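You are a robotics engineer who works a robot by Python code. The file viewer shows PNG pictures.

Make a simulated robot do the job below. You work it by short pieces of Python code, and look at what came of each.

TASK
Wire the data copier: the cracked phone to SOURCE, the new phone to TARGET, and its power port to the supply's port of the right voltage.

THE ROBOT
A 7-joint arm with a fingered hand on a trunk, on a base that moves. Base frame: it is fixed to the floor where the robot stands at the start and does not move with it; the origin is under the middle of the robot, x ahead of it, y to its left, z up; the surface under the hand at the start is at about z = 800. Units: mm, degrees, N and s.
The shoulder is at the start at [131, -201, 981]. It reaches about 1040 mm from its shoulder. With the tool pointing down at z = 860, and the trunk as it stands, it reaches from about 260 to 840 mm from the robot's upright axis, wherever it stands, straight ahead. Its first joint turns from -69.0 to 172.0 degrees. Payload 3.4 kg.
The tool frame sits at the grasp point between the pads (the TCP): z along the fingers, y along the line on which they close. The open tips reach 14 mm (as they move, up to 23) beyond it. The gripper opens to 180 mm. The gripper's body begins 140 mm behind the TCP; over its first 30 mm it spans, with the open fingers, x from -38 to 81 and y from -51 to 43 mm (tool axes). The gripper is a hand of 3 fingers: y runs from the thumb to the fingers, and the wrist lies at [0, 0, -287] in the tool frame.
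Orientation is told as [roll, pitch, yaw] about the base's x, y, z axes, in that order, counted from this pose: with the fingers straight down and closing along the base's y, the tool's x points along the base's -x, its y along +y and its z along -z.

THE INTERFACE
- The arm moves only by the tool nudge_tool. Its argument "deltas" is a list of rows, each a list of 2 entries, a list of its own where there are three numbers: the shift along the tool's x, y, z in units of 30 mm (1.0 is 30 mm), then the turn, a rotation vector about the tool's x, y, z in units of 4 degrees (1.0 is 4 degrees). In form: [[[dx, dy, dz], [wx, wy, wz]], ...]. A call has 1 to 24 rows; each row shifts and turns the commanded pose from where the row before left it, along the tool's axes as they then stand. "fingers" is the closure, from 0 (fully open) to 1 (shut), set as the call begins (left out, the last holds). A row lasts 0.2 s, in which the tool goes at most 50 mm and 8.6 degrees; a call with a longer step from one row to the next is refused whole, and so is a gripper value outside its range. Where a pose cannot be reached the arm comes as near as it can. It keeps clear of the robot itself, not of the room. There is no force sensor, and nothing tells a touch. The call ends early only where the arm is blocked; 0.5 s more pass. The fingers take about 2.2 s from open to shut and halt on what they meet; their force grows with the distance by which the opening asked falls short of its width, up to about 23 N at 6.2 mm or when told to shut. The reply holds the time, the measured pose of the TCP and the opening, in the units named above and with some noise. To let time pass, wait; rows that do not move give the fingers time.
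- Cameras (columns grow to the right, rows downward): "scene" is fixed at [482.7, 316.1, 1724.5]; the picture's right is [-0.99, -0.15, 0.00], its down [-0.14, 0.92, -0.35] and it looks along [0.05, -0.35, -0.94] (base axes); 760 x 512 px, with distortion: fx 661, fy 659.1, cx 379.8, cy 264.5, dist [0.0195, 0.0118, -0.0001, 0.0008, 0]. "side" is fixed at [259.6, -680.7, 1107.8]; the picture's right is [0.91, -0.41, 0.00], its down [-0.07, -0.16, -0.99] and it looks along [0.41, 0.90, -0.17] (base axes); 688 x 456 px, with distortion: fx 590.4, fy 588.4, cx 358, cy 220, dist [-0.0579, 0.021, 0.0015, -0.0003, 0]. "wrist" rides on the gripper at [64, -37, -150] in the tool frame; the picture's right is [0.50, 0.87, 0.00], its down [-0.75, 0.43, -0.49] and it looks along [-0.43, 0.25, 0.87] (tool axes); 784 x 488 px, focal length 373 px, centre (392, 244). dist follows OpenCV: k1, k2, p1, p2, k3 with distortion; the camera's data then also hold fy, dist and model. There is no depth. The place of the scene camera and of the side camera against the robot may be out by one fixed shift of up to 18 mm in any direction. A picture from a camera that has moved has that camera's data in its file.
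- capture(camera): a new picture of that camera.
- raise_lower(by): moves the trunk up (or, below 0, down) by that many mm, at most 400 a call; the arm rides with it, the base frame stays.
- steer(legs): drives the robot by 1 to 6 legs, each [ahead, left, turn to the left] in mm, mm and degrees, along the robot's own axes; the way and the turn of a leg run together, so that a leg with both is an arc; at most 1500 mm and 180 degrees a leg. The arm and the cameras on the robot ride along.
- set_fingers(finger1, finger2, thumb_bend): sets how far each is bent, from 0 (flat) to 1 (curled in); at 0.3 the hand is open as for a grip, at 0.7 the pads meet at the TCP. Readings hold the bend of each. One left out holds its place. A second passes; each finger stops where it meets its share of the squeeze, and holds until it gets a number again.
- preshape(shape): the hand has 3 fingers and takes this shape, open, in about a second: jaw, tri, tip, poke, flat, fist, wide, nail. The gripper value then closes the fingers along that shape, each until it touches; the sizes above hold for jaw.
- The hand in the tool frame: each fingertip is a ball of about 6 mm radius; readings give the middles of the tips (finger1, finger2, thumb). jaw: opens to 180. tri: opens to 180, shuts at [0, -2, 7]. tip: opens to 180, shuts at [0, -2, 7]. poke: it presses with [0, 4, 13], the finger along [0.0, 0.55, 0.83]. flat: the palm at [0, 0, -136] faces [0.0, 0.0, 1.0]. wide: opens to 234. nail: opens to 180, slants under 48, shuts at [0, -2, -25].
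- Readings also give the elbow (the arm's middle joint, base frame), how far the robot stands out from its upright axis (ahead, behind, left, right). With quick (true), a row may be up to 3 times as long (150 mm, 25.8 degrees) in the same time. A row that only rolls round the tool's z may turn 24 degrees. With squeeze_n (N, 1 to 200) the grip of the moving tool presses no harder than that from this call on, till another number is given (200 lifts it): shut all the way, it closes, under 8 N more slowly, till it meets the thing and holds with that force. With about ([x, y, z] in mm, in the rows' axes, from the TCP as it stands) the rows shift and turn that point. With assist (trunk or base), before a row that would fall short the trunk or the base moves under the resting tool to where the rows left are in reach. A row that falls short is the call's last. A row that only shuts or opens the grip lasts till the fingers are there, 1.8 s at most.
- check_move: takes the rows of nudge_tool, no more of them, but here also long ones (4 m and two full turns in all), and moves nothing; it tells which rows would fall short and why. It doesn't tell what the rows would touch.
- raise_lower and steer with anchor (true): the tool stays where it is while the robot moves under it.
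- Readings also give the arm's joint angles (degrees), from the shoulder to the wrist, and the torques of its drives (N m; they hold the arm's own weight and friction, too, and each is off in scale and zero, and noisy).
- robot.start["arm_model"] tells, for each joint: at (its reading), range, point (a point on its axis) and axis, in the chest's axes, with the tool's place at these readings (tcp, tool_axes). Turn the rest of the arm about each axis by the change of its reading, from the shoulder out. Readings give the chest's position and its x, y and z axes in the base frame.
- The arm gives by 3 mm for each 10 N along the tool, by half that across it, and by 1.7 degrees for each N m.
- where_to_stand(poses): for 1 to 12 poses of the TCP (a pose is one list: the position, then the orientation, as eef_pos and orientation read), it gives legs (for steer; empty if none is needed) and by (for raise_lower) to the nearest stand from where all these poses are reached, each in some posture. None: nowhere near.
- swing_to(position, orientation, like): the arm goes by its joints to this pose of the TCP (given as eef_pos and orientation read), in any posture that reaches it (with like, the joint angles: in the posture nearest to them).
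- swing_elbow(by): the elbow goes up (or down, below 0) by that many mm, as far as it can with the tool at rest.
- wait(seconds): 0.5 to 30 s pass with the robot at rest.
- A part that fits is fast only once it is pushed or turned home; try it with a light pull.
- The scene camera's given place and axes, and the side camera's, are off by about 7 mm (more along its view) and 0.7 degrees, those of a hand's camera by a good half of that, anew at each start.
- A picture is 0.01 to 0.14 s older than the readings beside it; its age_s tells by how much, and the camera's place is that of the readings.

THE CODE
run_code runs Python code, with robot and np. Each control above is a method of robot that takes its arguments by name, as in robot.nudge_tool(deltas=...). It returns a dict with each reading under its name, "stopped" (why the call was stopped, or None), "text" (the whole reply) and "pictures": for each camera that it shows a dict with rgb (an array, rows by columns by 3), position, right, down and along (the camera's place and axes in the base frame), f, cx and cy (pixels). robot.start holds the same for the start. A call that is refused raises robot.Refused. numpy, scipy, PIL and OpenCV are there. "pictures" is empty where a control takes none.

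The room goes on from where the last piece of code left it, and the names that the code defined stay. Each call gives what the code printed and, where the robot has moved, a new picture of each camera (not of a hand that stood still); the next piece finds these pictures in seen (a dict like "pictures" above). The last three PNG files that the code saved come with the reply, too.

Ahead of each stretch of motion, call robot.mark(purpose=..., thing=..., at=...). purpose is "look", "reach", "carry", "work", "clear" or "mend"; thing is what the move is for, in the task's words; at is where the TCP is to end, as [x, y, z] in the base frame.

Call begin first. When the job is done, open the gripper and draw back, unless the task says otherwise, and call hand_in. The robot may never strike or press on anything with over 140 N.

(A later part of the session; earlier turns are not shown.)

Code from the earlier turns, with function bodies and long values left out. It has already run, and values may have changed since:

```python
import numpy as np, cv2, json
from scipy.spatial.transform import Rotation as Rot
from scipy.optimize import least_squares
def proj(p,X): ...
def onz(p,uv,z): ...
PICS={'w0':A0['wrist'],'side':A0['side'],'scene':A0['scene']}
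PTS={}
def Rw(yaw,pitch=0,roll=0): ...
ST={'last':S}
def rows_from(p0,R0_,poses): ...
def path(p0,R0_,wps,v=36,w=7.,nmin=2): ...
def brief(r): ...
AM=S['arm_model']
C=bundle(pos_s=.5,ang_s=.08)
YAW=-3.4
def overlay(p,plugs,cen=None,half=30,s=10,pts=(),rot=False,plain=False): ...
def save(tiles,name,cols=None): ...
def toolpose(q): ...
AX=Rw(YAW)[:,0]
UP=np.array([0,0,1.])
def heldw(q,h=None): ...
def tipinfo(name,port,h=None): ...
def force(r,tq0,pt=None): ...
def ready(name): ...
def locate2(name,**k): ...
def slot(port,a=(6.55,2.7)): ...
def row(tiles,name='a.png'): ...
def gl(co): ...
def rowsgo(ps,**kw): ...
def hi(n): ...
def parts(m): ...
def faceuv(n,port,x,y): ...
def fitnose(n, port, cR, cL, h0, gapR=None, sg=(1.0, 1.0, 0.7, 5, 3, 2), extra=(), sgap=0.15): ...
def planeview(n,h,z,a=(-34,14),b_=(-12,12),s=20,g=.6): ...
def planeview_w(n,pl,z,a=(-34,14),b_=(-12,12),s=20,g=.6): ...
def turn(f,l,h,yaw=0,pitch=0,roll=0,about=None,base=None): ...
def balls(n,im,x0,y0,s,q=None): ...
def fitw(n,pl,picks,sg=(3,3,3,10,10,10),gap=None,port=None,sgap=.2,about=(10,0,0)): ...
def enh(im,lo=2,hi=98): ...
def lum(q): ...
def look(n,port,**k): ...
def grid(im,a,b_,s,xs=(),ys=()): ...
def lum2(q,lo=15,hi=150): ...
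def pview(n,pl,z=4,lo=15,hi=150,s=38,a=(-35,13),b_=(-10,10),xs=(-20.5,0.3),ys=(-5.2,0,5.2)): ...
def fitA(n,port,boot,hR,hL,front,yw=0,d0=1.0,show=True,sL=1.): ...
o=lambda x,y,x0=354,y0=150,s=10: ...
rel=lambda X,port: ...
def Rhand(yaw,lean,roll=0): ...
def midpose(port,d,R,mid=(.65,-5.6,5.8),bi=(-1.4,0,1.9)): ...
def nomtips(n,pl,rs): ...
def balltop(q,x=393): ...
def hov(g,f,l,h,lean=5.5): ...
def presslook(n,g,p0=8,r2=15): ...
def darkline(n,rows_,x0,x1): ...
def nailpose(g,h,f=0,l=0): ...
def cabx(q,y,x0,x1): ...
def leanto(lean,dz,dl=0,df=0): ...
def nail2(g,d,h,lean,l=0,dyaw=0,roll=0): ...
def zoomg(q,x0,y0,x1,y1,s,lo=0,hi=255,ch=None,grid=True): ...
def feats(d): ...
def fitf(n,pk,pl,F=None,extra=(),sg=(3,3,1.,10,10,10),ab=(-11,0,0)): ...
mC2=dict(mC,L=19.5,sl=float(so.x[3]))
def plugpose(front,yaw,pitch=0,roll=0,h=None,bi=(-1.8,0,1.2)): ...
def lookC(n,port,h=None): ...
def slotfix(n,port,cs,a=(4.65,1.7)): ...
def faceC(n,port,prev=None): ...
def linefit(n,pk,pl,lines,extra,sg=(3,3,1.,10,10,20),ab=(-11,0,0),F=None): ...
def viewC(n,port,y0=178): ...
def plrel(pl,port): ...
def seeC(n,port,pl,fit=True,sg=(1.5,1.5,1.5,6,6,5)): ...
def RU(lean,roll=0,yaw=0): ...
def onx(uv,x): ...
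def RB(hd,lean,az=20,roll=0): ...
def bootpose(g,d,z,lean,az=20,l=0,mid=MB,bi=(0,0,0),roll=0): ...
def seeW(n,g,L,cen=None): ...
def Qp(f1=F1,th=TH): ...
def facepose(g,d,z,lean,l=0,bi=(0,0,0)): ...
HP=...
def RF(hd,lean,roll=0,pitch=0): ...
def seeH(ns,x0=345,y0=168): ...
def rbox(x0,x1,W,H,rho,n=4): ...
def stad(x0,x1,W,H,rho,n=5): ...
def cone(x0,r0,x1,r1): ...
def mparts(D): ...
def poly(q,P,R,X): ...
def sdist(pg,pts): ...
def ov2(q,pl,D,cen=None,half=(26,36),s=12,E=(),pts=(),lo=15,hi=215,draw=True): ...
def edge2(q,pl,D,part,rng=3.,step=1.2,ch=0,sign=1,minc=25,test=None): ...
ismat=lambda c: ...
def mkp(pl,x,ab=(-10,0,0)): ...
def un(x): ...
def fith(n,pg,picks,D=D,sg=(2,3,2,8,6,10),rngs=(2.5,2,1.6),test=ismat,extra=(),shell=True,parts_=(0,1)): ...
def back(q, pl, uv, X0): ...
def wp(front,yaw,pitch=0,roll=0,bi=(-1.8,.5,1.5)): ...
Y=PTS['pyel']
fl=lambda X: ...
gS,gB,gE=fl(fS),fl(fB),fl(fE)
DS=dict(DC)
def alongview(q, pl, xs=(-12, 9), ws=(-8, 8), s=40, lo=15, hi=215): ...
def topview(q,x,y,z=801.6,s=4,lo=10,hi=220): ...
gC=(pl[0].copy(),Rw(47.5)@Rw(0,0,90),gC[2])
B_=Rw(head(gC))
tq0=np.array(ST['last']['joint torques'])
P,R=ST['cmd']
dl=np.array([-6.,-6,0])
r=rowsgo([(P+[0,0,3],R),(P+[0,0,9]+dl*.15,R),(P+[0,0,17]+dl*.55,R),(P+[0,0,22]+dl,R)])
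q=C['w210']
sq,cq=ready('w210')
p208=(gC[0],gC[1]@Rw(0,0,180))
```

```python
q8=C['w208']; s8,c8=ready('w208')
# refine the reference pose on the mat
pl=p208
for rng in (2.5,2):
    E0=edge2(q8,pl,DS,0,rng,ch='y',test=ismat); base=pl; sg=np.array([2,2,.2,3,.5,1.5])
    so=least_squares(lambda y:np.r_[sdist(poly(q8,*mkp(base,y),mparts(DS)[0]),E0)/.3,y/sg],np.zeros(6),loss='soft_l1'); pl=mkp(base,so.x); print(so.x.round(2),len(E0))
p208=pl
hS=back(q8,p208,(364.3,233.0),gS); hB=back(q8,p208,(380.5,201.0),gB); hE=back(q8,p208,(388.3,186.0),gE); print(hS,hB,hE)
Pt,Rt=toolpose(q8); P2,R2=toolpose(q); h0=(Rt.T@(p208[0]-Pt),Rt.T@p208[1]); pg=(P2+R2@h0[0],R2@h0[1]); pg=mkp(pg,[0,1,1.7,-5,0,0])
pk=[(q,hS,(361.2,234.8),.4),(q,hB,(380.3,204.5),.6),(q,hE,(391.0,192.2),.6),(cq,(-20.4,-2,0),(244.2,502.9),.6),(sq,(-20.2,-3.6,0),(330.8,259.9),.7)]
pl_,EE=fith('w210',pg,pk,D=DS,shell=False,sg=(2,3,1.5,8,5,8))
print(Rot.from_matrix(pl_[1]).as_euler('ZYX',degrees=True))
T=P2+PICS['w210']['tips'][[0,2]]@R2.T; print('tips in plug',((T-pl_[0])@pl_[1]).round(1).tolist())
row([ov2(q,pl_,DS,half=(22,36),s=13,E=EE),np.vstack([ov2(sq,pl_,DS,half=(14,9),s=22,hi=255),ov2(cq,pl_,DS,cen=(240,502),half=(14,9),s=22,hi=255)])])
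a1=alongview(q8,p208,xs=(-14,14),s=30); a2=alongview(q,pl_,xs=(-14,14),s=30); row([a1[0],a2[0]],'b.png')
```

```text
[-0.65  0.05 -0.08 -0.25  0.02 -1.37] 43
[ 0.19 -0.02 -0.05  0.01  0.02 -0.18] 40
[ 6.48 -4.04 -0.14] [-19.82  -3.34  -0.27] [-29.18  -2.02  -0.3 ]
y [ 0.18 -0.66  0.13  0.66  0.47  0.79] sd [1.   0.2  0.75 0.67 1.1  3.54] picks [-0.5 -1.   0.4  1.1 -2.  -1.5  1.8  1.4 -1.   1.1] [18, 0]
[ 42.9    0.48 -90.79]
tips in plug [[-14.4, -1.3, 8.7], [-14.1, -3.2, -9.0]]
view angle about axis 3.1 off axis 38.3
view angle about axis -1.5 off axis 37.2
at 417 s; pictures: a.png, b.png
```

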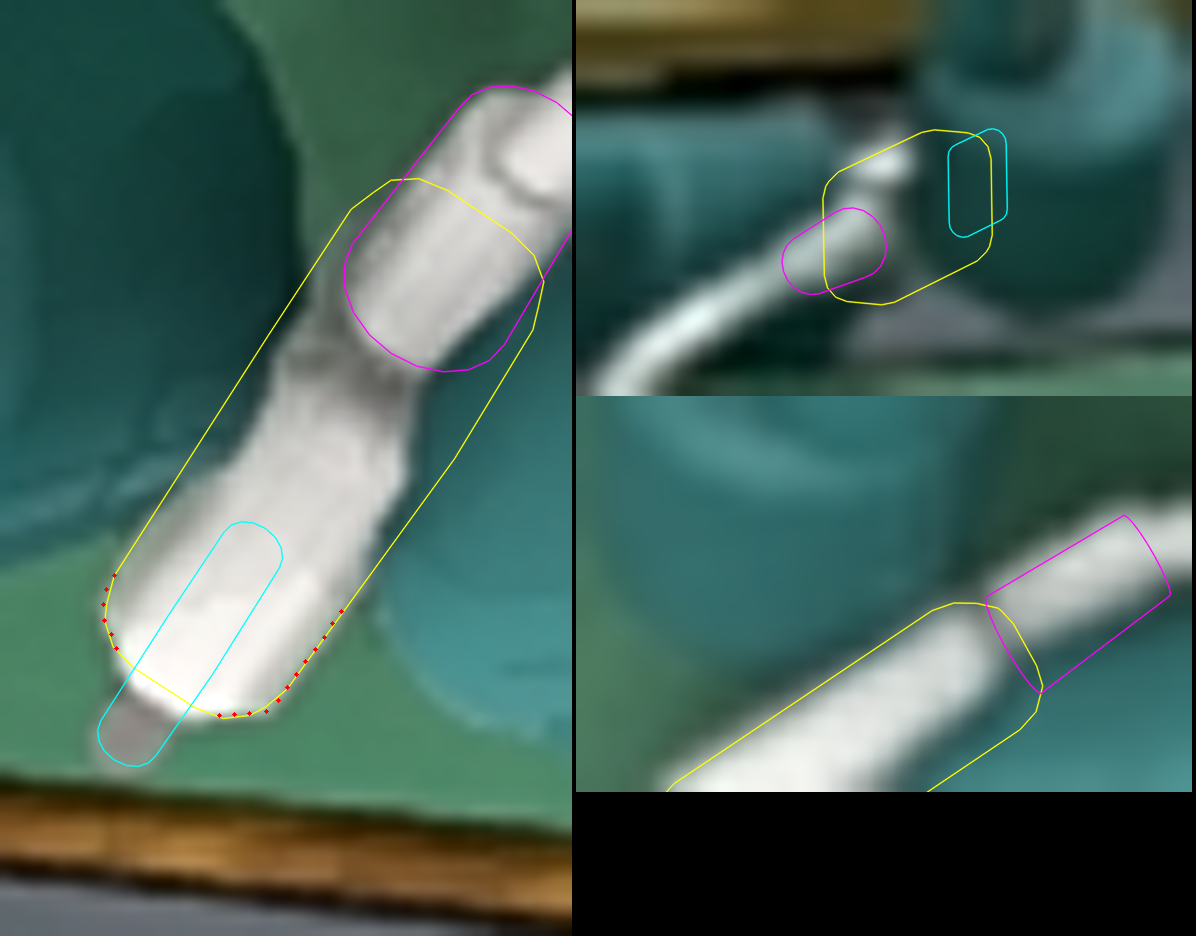

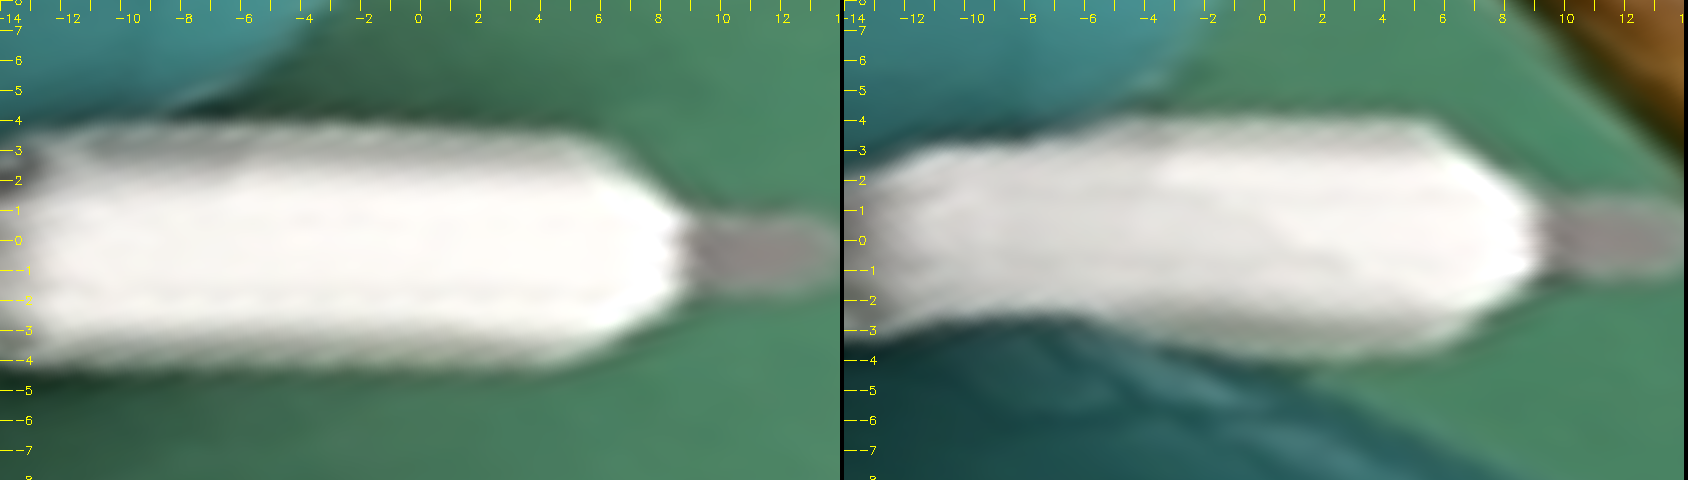

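```python
pl2=mkp(pl_,[0,0,0,0,0,-2.0],ab=(0,0,0))
print(Rot.from_matrix(pl2[1]).as_euler('ZYX',degrees=True))
HELD=(R2.T@(pl2[0]-P2),R2.T@pl2[1],mC2)
print('plug axes in tool',HELD[1].round(2),HELD[0].round(1))
print({k:np.round(v,0).tolist() for k,v in HP.items()})
for ro in (0,-3,-6):
  for pi in (0,1.5):
    P,R=wp(Y-AX*(7.8-3),YAW,pi,ro,bi=(0,0,0))
    print(ro,pi,{k:((P+R@v-Y)@Rw(YAW)+[0,0,Y[2]-801.6]).round(0).astype(int).tolist() for k,v in HP.items()})
print(ST['last'].keys())
```

```text
[ 42.88   0.48 -92.79]
plug axes in tool [[-0.88  0.48 -0.02]
 [ 0.05  0.14  0.99]
 [ 0.48  0.86 -0.15]] [-11.8  -6.3  13.8]
{'thK': [0, -59, -72], 'thB': [0, -33, -136], 'f1K2': [26, 15, -26], 'f1K1': [43, 25, -69], 'f2tip': [-120, 69, -16], 'f2K': [-75, 43, -85], 'cam': [64, -37, -150], 'palm': [0, 0, -140], 'wrist': [0, 0, -287]}
0 0 {'thK': [-59, -76, -1], 'thB': [-89, -127, 35], 'f1K2': [-56, -13, 65], 'f1K1': [-91, -41, 81], 'f2tip': [80, -68, 120], 'f2K': [6, -109, 104], 'cam': [-152, -109, 32], 'palm': [-89, -126, 68], 'wrist': [-160, -253, 90]}
0 1.5 {'thK': [-60, -76, 1], 'thB': [-89, -127, 37], 'f1K2': [-55, -13, 67], 'f1K1': [-90, -41, 83], 'f2tip': [82, -68, 118], 'f2K': [7, -109, 103], 'cam': [-152, -109, 35], 'palm': [-88, -126, 70], 'wrist': [-158, -253, 94]}
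-3 0 {'thK': [-59, -78, 3], 'thB': [-89, -128, 41], 'f1K2': [-56, -12, 66], 'f1K1': [-91, -38, 83], 'f2tip': [80, -63, 124], 'f2K': [6, -105, 109], 'cam': [-152, -109, 37], 'palm': [-89, -125, 75], 'wrist': [-160, -250, 103]}
-3 1.5 {'thK': [-60, -78, 5], 'thB': [-89, -128, 44], 'f1K2': [-55, -12, 67], 'f1K1': [-90, -38, 86], 'f2tip': [82, -63, 121], 'f2K': [7, -105, 109], 'cam': [-152, -109, 41], 'palm': [-88, -125, 77], 'wrist': [-158, -250, 107]}
-6 0 {'thK': [-59, -80, 8], 'thB': [-89, -127, 48], 'f1K2': [-56, -10, 66], 'f1K1': [-91, -36, 85], 'f2tip': [80, -59, 127], 'f2K': [6, -102, 115], 'cam': [-152, -109, 43], 'palm': [-89, -123, 81], 'wrist': [-160, -247, 116]}
-6 1.5 {'thK': [-60, -80, 9], 'thB': [-88, -127, 50], 'f1K2': [-55, -10, 68], 'f1K1': [-90, -36, 87], 'f2tip': [82, -59, 124], 'f2K': [8, -102, 115], 'cam': [-151, -109, 47], 'palm': [-88, -123, 83], 'wrist': [-157, -247, 120]}
dict_keys(['stopped', 'text', 'clock', 'eef_pos', 'orientation', 'grip_width', 'shape', 'bend', 'fingertips', 'joint angles', 'joint torques', 'elbow', "joints allow a turn about the tool's z of", 'trunk travel left (down, up)', 'robot x, y, heading', 'stands out', 'chest position', 'chest axes', 'pictures'])
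at 417 s; pictures: none, as the robot has not moved
```

```python
sq,cq=ready('w210'); s9,c9=ready('w200')
print([k for k in C if not k.startswith('w')][-10:])
P,R=wp(Y-AX*(7.8-3),YAW,1.,-5,bi=(0,0,0))
hp=np.array([[0,-16,7],[0,-56,-70],[0,-33,-136],[64,-37,-150],[0,0,-140]]); H_=P+hp@R.T; print(H_.round(0))
row([overlay(c9,[],cen=(300,385),half=(95,60),s=5,pts=H_),overlay(sq,[],cen=(345,295),half=(70,50),s=6,pts=H_)])
```

```text
['scene', 'side']
[[691. 300. 832.]
 [647. 228. 811.]
 [614. 179. 849.]
 [552. 201. 845.]
 [615. 183. 882.]]
at 417 s; pictures: a.png
```

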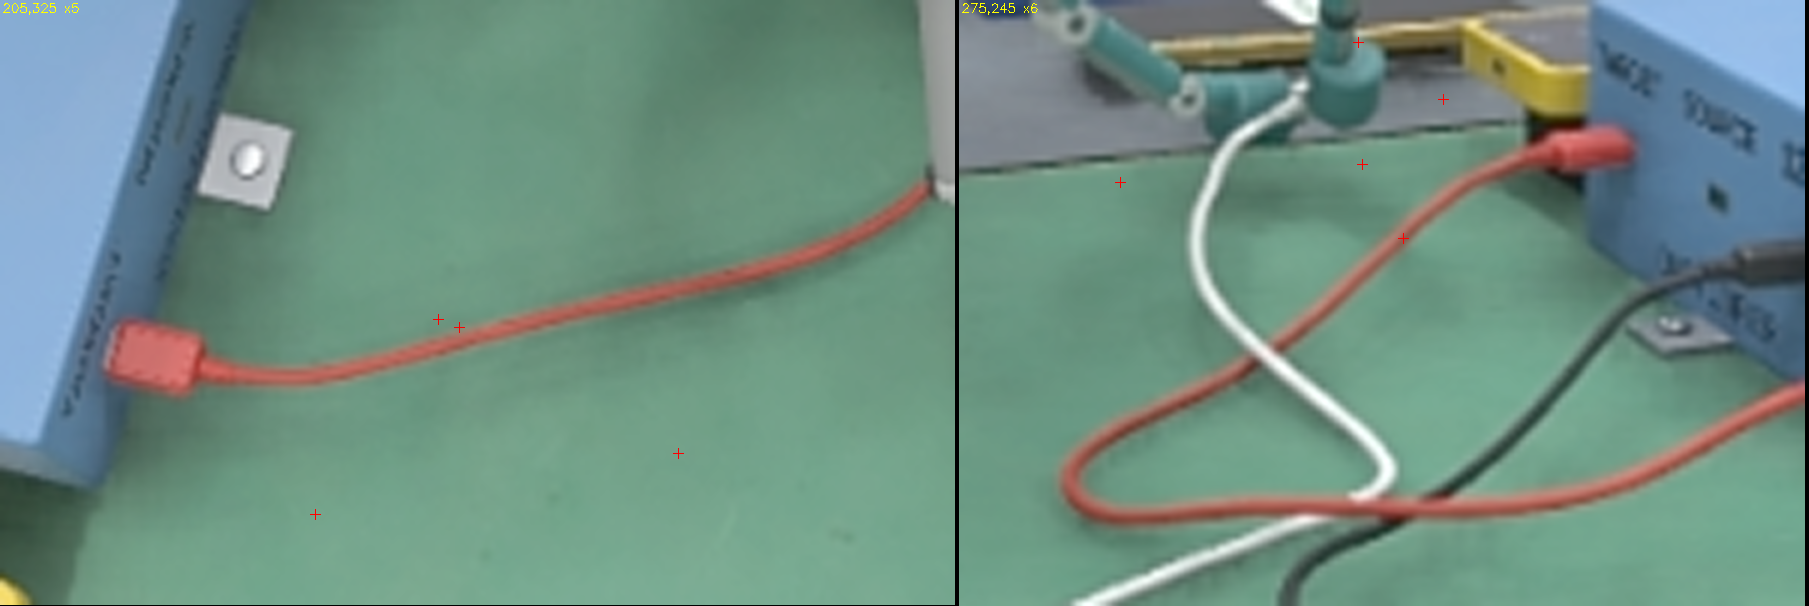

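```python
sc=np.array([(200,362),(250,374),(300,378),(360,364),(430,345),(520,320),(620,297),(720,278)])/5.+[205,325]-.4
sd=(np.array([(1550,154),(1510,165),(1470,187),(1440,208),(1400,240),(1350,285),(1300,328),(1250,366),(1180,400)])-[959,0])/6.+[275,245]-.4
sdl=np.concatenate([np.linspace(a,b,20) for a,b in zip(sd[:-1],sd[1:])])
RC=[]
for u in sc:
    zs=np.arange(800,850,.5); X=np.array([onz(c9,u,z) for z in zs]); uv=proj(sq,X); d=np.linalg.norm(uv[:,None]-sdl[None],axis=2).min(1); k=d.argmin(); RC.append(X[k]); print(X[k].round(0),d[k].round(2))
RC=np.array(RC); RCl=np.concatenate([np.linspace(a,b,10) for a,b in zip(RC[:-1],RC[1:])])
for f in (-20,-8,0):
    L=np.linspace(H_[1],H_[2],30)+AX*f; print(f,np.linalg.norm(L[:,None]-RCl[None],axis=2).min().round(1), np.linalg.norm(H_[3]+AX*f-RCl,axis=1).min().round(1))
```

```text
[680. 198. 840.] 0.43
[667. 199. 838.] 0.11
[655. 197. 834.] 0.07
[641. 190. 830.] 0.12
[624. 181. 824.] 0.01
[603. 170. 816.] 0.14
[579. 157. 808.] 0.16
[553. 147. 802.] 0.29
-20 26.8 72.6
-8 19.8 67.1
0 15.2 62.9
at 417 s; pictures: none, as the robot has not moved
```

```python
P,R=ST['cmd']; print(heldw(C['w210'])[0])
bi=(-1.5,1.0,1.8)
W=[wp((662,324,848),30,0.5,-70,bi),wp((670,309,856),10,1,-36,bi),wp(Y-AX*24+UP*9,YAW,1,-5,bi)]
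pp=path(P,R,W,36,7.6); print(len(pp))
hp=np.array([[0,-56,-70],HP['thB'],HP['f1K2'],HP['f2tip'],HP['cam'],HP['wrist'],HELD[0]+HELD[1][:,0]*7.8])
for p_,R_ in pp[::2]+pp[-1:]: print((p_+hp@R_.T).round(0).astype(int).tolist())
print(robot.check_move(deltas=rows_from(P,R,pp+[wp(Y-AX*4,YAW,1,-5,bi)]))['text'])
```

```text
[664.92 339.05 827.8 ]
16
[[650, 273, 904], [605, 278, 957], [610, 321, 842], [674, 453, 895], [560, 234, 939], [515, 274, 1083], [671, 341, 829]]
[[649, 258, 906], [611, 258, 965], [609, 318, 857], [693, 433, 921], [560, 222, 946], [534, 244, 1098], [670, 333, 840]]
[[647, 242, 902], [615, 236, 964], [609, 314, 869], [714, 406, 940], [558, 209, 946], [552, 206, 1101], [670, 326, 847]]
[[642, 229, 891], [614, 215, 953], [612, 310, 876], [732, 374, 954], [553, 199, 936], [556, 165, 1087], [673, 319, 852]]
[[637, 221, 878], [611, 198, 939], [617, 306, 882], [749, 339, 960], [548, 193, 924], [556, 129, 1065], [677, 313, 854]]
[[632, 218, 861], [606, 185, 918], [623, 302, 884], [760, 303, 958], [542, 190, 906], [548, 98, 1031], [681, 308, 854]]
[[630, 220, 841], [601, 178, 889], [629, 298, 881], [766, 269, 951], [537, 192, 880], [535, 74, 981], [687, 304, 852]]
[[629, 227, 822], [597, 179, 862], [635, 294, 877], [769, 242, 937], [535, 199, 857], [522, 64, 933], [694, 302, 849]]
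[[629, 228, 818], [596, 179, 856], [636, 294, 876], [770, 236, 933], [535, 201, 852], [520, 63, 923], [695, 301, 848]]
every row is in reach
fingertips at the last pose, as now bent (base frame): [[693.0, 300.0, 850.0], [789.0, 235.0, 926.0], [693.0, 299.0, 833.0]]
at 417 s; pictures: scene, wrist, side
```

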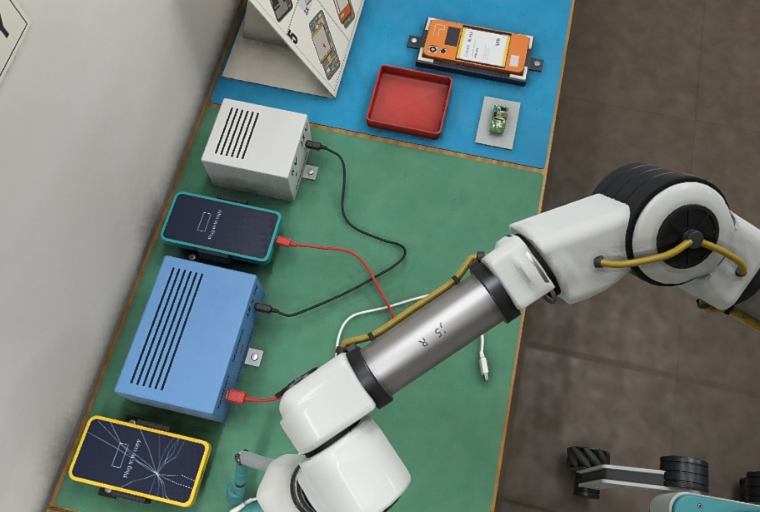

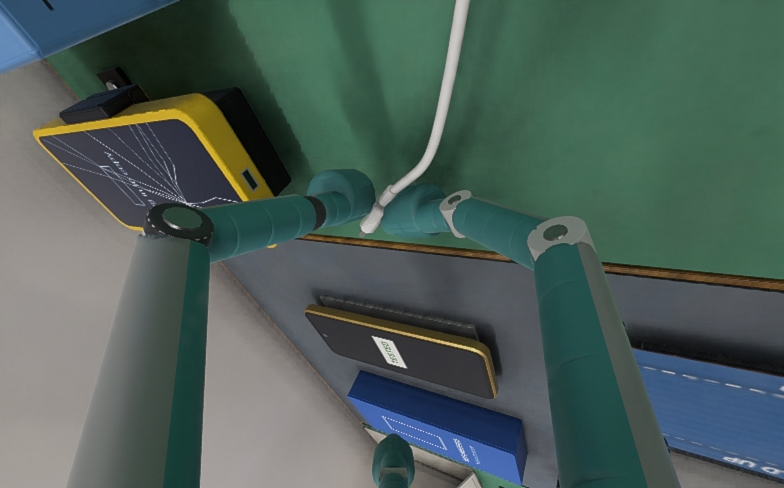

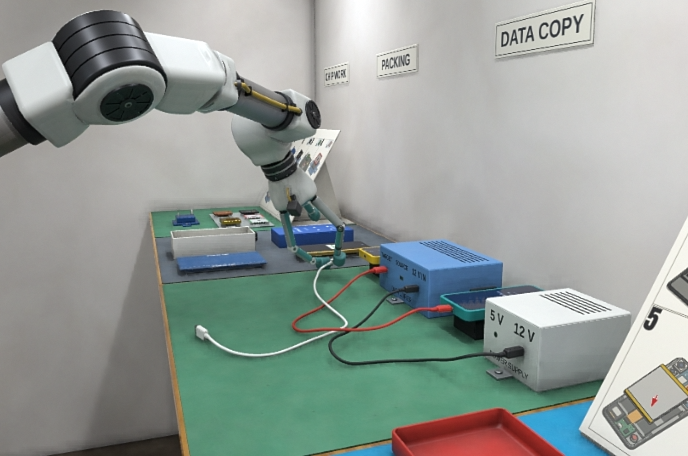

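```python
robot.mark(purpose='carry',thing='small plug of the white cable',at=[float(x) for x in pp[-1][0]])
r=rowsgo(pp); brief(r); tq0=np.array(r['joint torques'])
locate2('w211'); q=C['w211']; sq,cq=ready('w211'); pl=heldw(q); tipinfo('w211','pyel'); pts=slot('pyel',(4.65,1.7))
row([zoomg(C[n],350,172,402,242,13,15,215) for n in ('w210','w211')])
row([ov2(cq,pl,DS,cen=(218,480),half=(24,16),s=19,pts=pts,hi=255),ov2(cq,pl,DS,cen=(218,480),half=(24,16),s=19,draw=False,hi=255)],'b.png')
```

```text
{'stopped': None, 'clock': 421.2, 'eef_pos': [672.0, 296.8, 859.3], 'orientation': [77.0, -2.3, -32.4], 'bend': [0.72, 0.0, 0.65], 'fingertips': [[0.8, -0.1, 4.0], [-120.0, 68.9, -16.4], [-0.7, -16.5, 5.9]], 'joint angles': [102.4, 43.4, -90.0, 83.0, -25.2, 17.4, 102.6], 'joint torques': [23.95, 1.37, 10.58, 0.65, 0.39, -0.24, -0.08], 'elbow': [230.4, -157.2, 919.4]}
w211 [('cAR', 0.92, [-0.8, -0.2])]
cost 0.8 n 1
w211 tool [670.54 298.2  859.79] minus cmd [-0.32  0.29  3.19] [ 0.56  0.11 -0.2 ]
tip: gap 14.97 left -0.64 up 10.24 ypr [-0.19  1.15 -4.44]
at 421 s; pictures: scene, wrist, side, a.png, b.png
```

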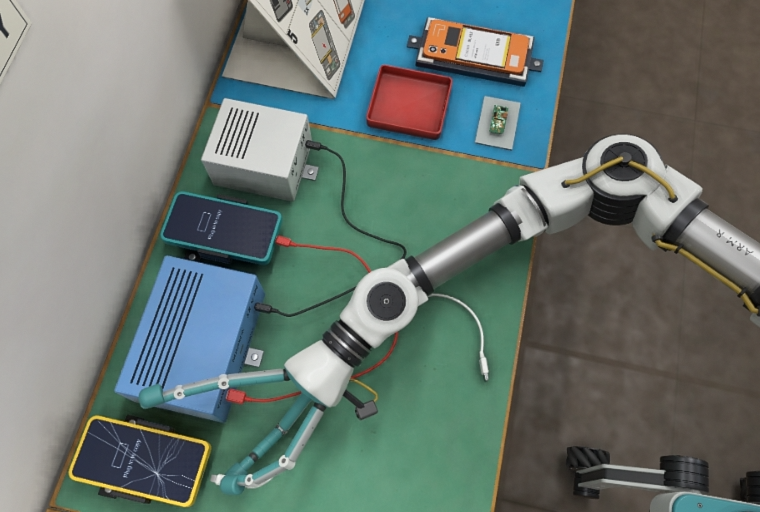

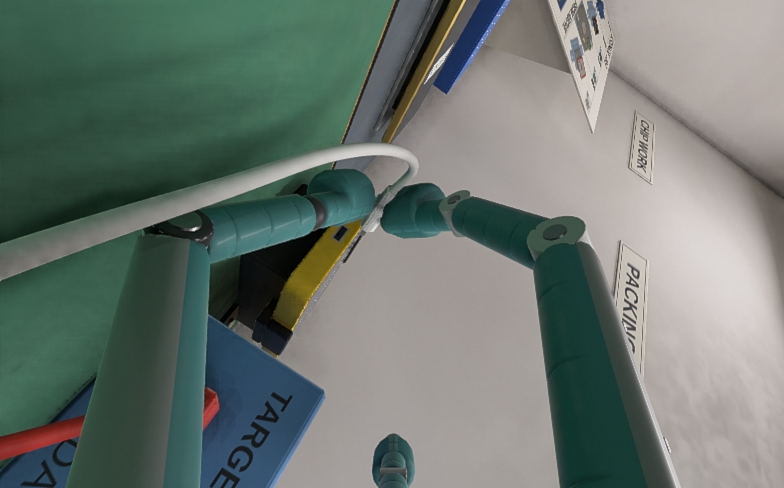

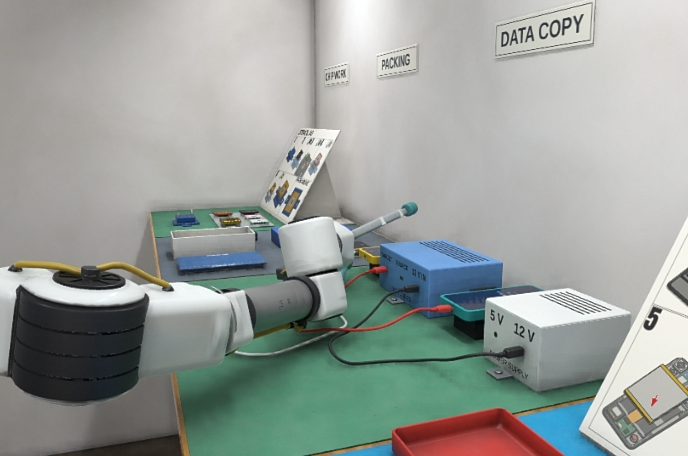

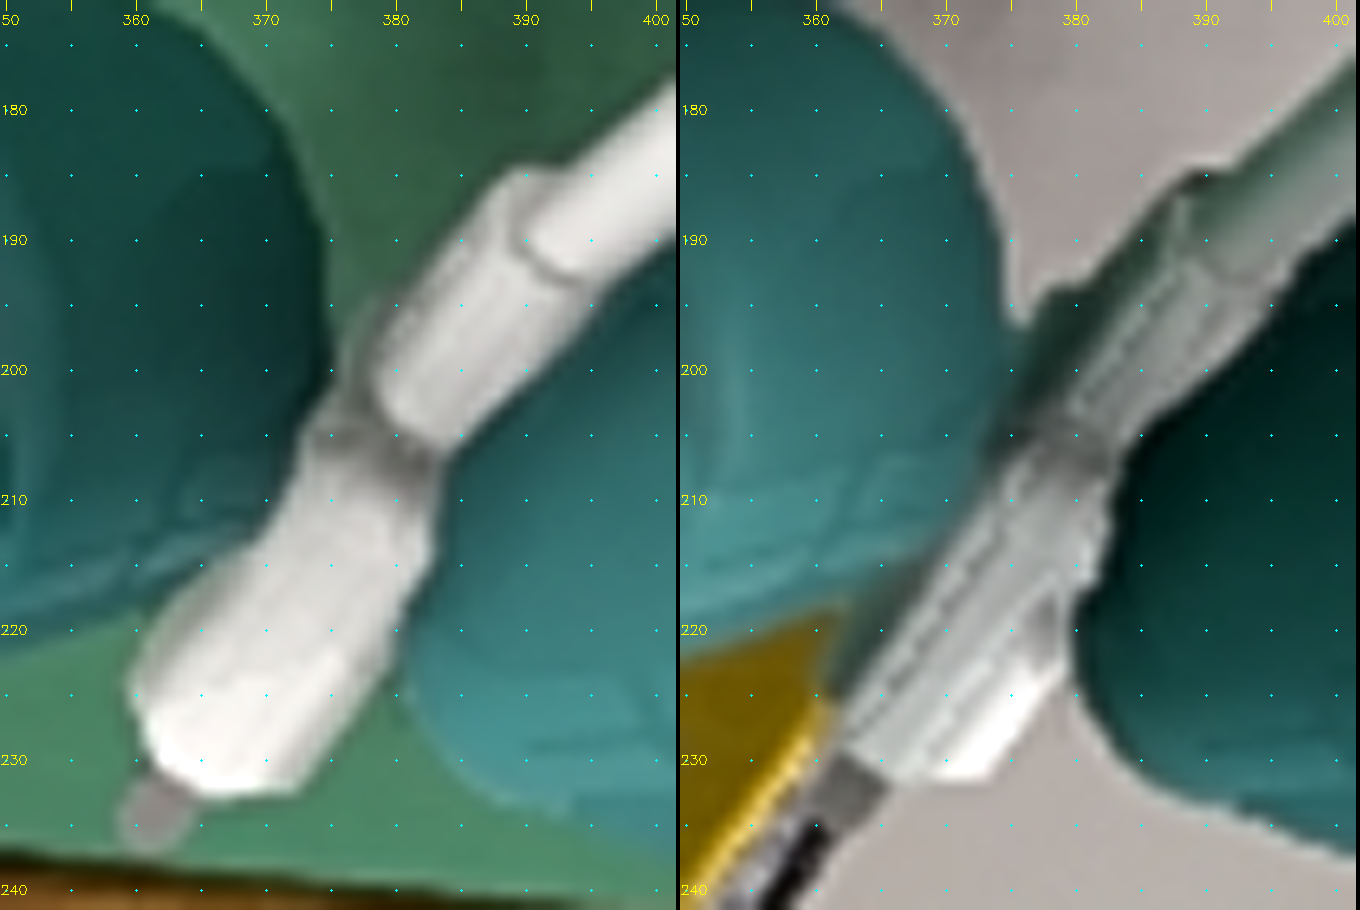

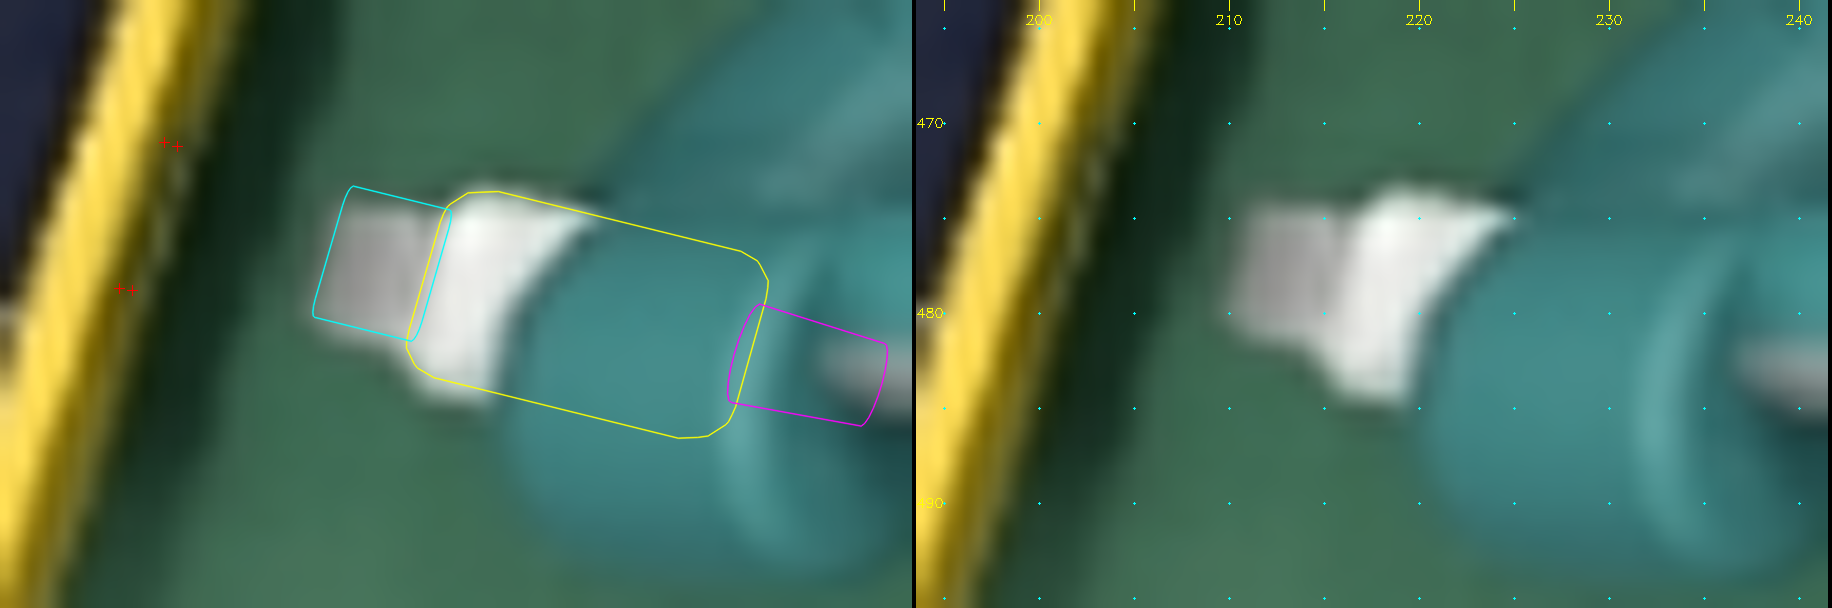

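```python
u=proj(q,Y)[0].astype(int)
row([ov2(q,pl,DS,cen=u+[18,-8],half=(38,26),s=14,pts=pts),zoomg(q,u[0]-14,u[1]-16,u[0]+14,u[1]+16,24,15,150)])
a1=alongview(q,pl,xs=(-14,16),s=30); a2=alongview(C['w210'],heldw(C['w210']),xs=(-14,16),s=30); row([a1[0],a2[0]],'b.png')
```

```text
view angle about axis -3.5 off axis 37.2
view angle about axis -3.5 off axis 37.2
at 421 s; pictures: a.png, b.png
```

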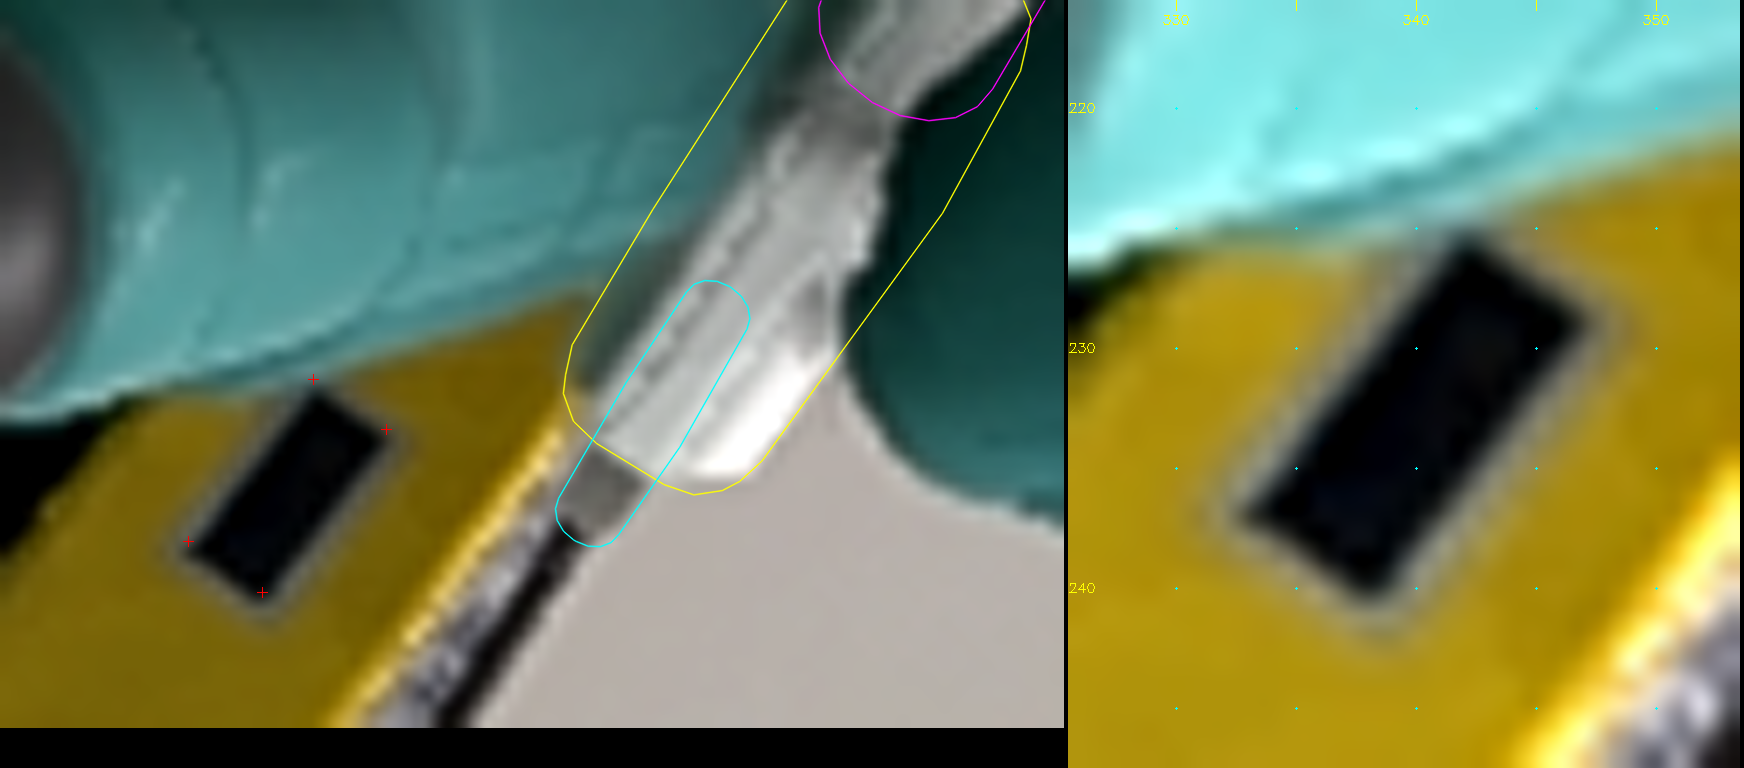

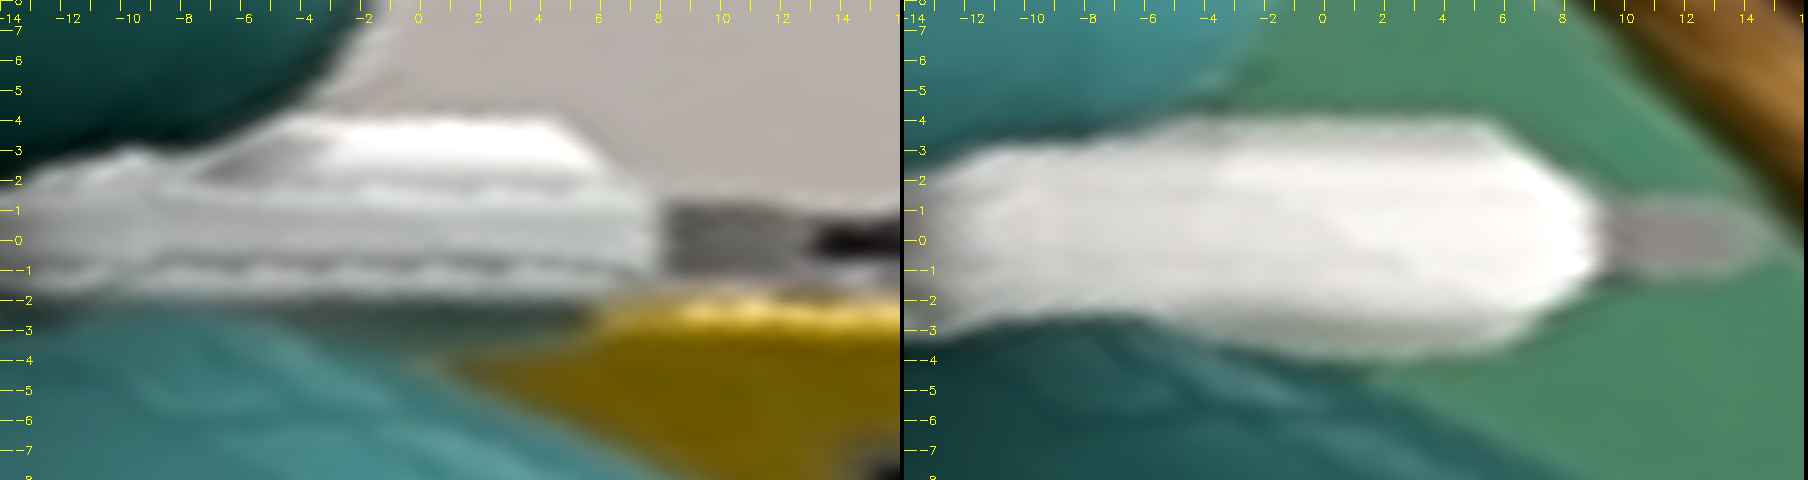

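```python
slotfix('w211','pyel',[(332.5,237.0),(342.0,224.9),(338.2,240.7),(347.3,229.0)])
pl=heldw(q)
def fitport(n,pl,wpk,sg=(1,1.2,.6,4,1.5,1),test=None,pr=True):
    q=C[n]; sq,cq=ready(n); pg=pl[:2]; y=np.zeros(6)
    for rng in (2,1.6):
        p_=mkp(pg,y); E=[edge2(cq,p_,DS,k,rng,step=.8,ch='y',minc=20,test=test or (lambda c:c[1]>1.15*c[2] and c[1]>1.15*c[0])) for k in (0,1)]
        f=lambda y:np.r_[np.concatenate([sdist(poly(cq,*mkp(pg,y),mparts(DS)[k]),E[k])/.45 for k in (0,1)]),np.concatenate([(proj(q,mkp(pg,y)[0]+mkp(pg,y)[1]@np.array(X,float))[0]-uv)/s for X,uv,s in wpk]),y/sg]
        so=least_squares(f,y,loss='soft_l1'); y=so.x
    print('y',y.round(2),'res',so.fun.round(1),[len(e) for e in E]); return mkp(pg,y),E
q0=C['w210']; p0=heldw(q0)
kF=back(q0,p0,(372.3,232.3),(1.25,-3.4,3.8)); kB=back(q0,p0,(380.3,204.5),hB); kE=back(q0,p0,(391.0,192.2),hE); kJ=back(q0,p0,(363.0,231.9),(1.25,-5.85,0))
pl_,E=fitport('w211',pl,[(kF,(373.0,231.3),.35),(kB,(380.3,204.2),.5),(kE,(390.7,192.2),.5),(kJ,(364.0,230.6),.35)])
P2,R2=toolpose(q); HELD=(R2.T@(pl_[0]-P2),R2.T@pl_[1],mC2); tipinfo('w211','pyel')
row([ov2(q,pl_,DS,cen=u+[18,-8],half=(38,26),s=13,pts=pts),ov2(cq,pl_,DS,cen=(214,478),half=(14,11),s=30,pts=pts,hi=255,E=E)])
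print('cmd',ST['cmd'][0],'tool',P2)
```

```text
slot px off [[-0.5, 0.8], [0.1, 0.2], [-0.1, 0.8], [0.2, 0.8]]
y [-0.1   0.27 -0.01  1.21 -0.36 -0.38] res [ 0.2  0.1  0.2  0.3  0.1  1.   1.   1.2  1.1  1.   1.2  1.5 -0.1  0.1  0.  -0.7 -0.9  0.5  0.8  0.8  0.7  0.7  0.9  0.9 -0.5 -0.5 -0.2  0.1  0.4 -0.1  0.9
 -0.   0.2 -0.  -0.1 -1.   2.1 -0.1  0.2 -0.   0.3 -0.2 -0.4] [12, 17]
tip: gap 15.24 left 0.26 up 10.18 ypr [ 1.01  0.79 -4.82]
cmd [670.85 297.91 856.6 ] tool [670.38 298.47 859.63]
at 421 s; pictures: a.png
```

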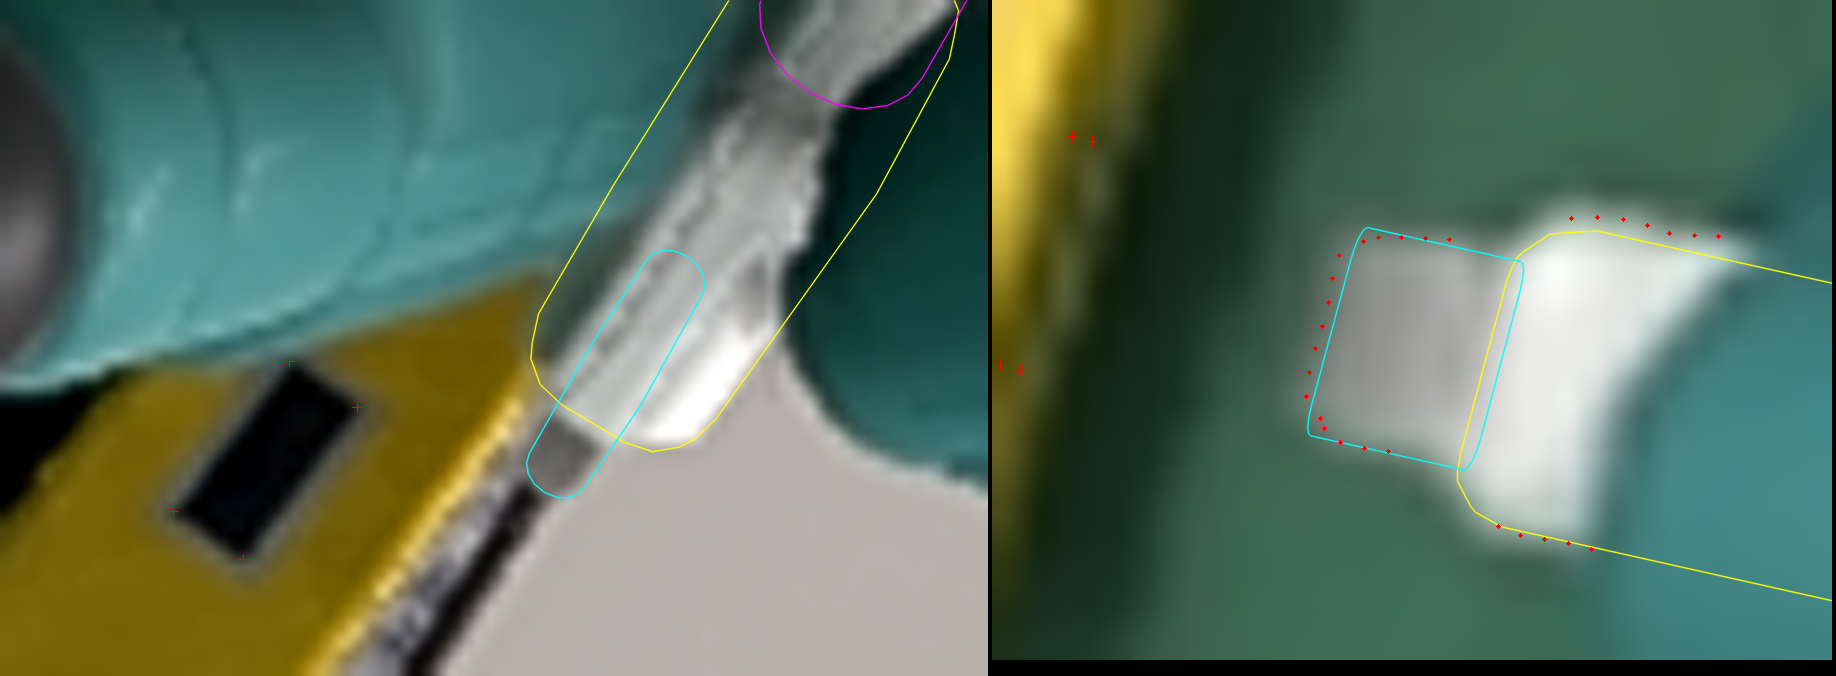

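```python
b0=ST['cmd']
ps=[turn(2,0,-3,yaw=-.4,base=b0),turn(5,-.1,-7.5,yaw=-1,base=b0),turn(9,-.2,-10.1,yaw=-1.4,base=b0),turn(12.3,-.2,-10.1,yaw=-1.4,base=b0)]
robot.mark(purpose='carry',thing='small plug of the white cable',at=[float(x) for x in ps[-1][0]])
r=rowsgo(ps); brief(r); print('F',force(r,tq0))
def seeP(n,port='pyel',a=(4.65,1.7)):
    global q,sq,cq,pl,pts,u
    locate2(n); q=C[n]; sq,cq=ready(n); pl=heldw(q); tipinfo(n,port); pts=slot(port,a); u=proj(q,PTS[port])[0].astype(int); c=proj(cq,PTS[port]-AX*8)[0]
    row([ov2(q,pl,DS,cen=u+[8,-8],half=(26,24),s=17,pts=pts),ov2(q,pl,DS,cen=u+[8,-8],half=(26,24),s=17,draw=False,hi=190)])
    row([ov2(cq,pl,DS,cen=c,half=(15,11),s=30,pts=pts,hi=255),ov2(cq,pl,DS,cen=c,half=(15,11),s=30,draw=False,hi=255)],'b.png')
seeP('w212')
```

```text
{'stopped': None, 'clock': 422.5, 'eef_pos': [682.3, 298.0, 848.4], 'orientation': [76.4, -2.4, -33.9], 'bend': [0.72, 0.0, 0.67], 'fingertips': [[0.2, 1.0, 3.7], [-120.0, 68.9, -16.4], [0.3, -16.9, 7.6]], 'joint angles': [102.2, 42.3, -90.7, 81.6, -25.3, 16.1, 102.7], 'joint torques': [23.59, 0.99, 10.05, -0.25, 0.35, -0.12, -0.08], 'elbow': [235.4, -149.2, 914.6]}
Traceback (most recent call last):
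  File "code385", line 4, in <module>
    r=rowsgo(ps); brief(r); print('F',force(r,tq0))
                                      ~~~~~^^^^^^^
  File "code35", line 3, in force
    q=np.array(r['joint angles']); p,R,pts,axs=fk(q,chest(r)); J=np.cross(axs,p+R@np.array([5,-3,7])-pts)/1000
                                               ~~^^^^^^^^^^^^
  File "code9", line 10, in fk
    Ri=Rot.from_rotvec(JA[i]*np.radians(q[i]-q0[i])).as_matrix()
                                             ~~^^^
KeyError: 0
at 423 s; pictures: scene, wrist, side
```

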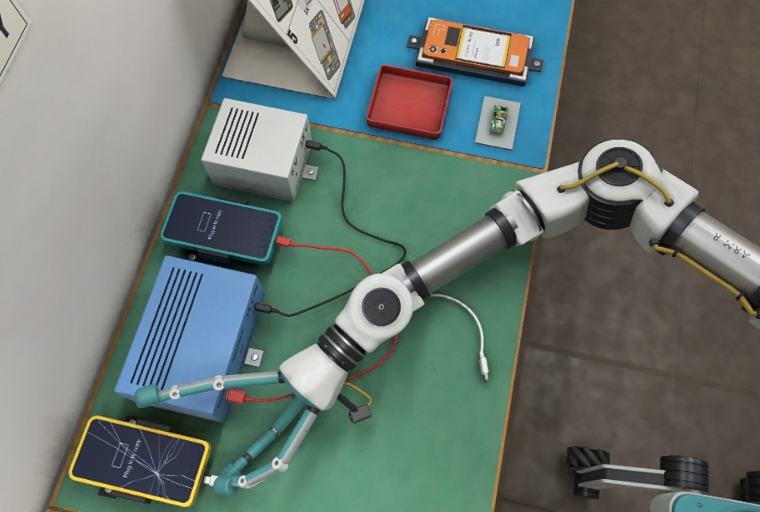

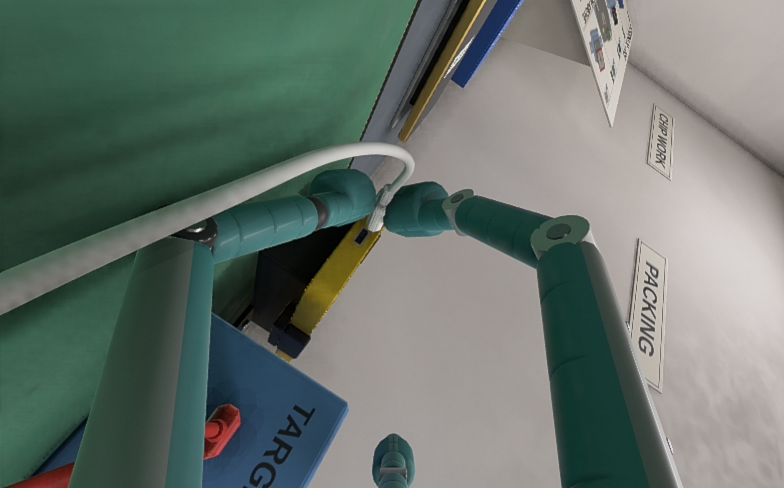

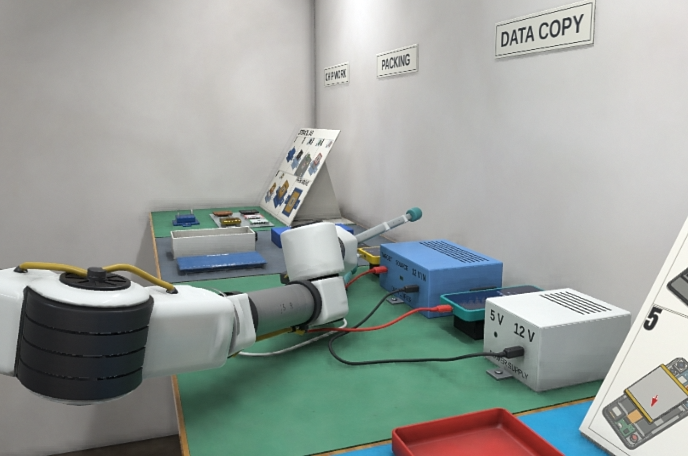

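```python
q0=np.array(AM['at']); print('F',force(r,tq0))
def seeP(n,port='pyel',a=(4.65,1.7)):
    global q,sq,cq,pl,pts,u
    locate2(n); q=C[n]; sq,cq=ready(n); pl=heldw(q); tipinfo(n,port); pts=slot(port,a); u=proj(q,PTS[port])[0].astype(int); c=proj(cq,PTS[port]-AX*8)[0]
    row([ov2(q,pl,DS,cen=u+[12,-16],half=(26,32),s=15,pts=pts),ov2(q,pl,DS,cen=u+[12,-16],half=(26,32),s=15,draw=False,hi=190)])
    row([ov2(cq,pl,DS,cen=c,half=(15,11),s=30,pts=pts,hi=255),ov2(cq,pl,DS,cen=c,half=(15,11),s=30,draw=False,hi=255)],'b.png')
seeP('w212')
row([zoomg(C[n],130,160,480,290,5,10,200,grid=False) for n in ('w211',)],'c.png')
save([zoomg(C[n],130,160,480,280,5,10,200,grid=False) for n in ('w211','w212')],'c.png',1)
```

```text
F [-0.23 -0.58 -0.82]
w212 [('cAR', 0.91, [-0.6, -0.5])]
cost 0.8 n 1
w212 tool [681.77 299.16 849.35] minus cmd [-1.27  1.57  2.85] [ 0.07  0.31 -0.31]
tip: gap 3.81 left 0.91 up -0.22 ypr [-0.5   0.96 -5.33]
at 423 s; pictures: a.png, b.png, c.png
```

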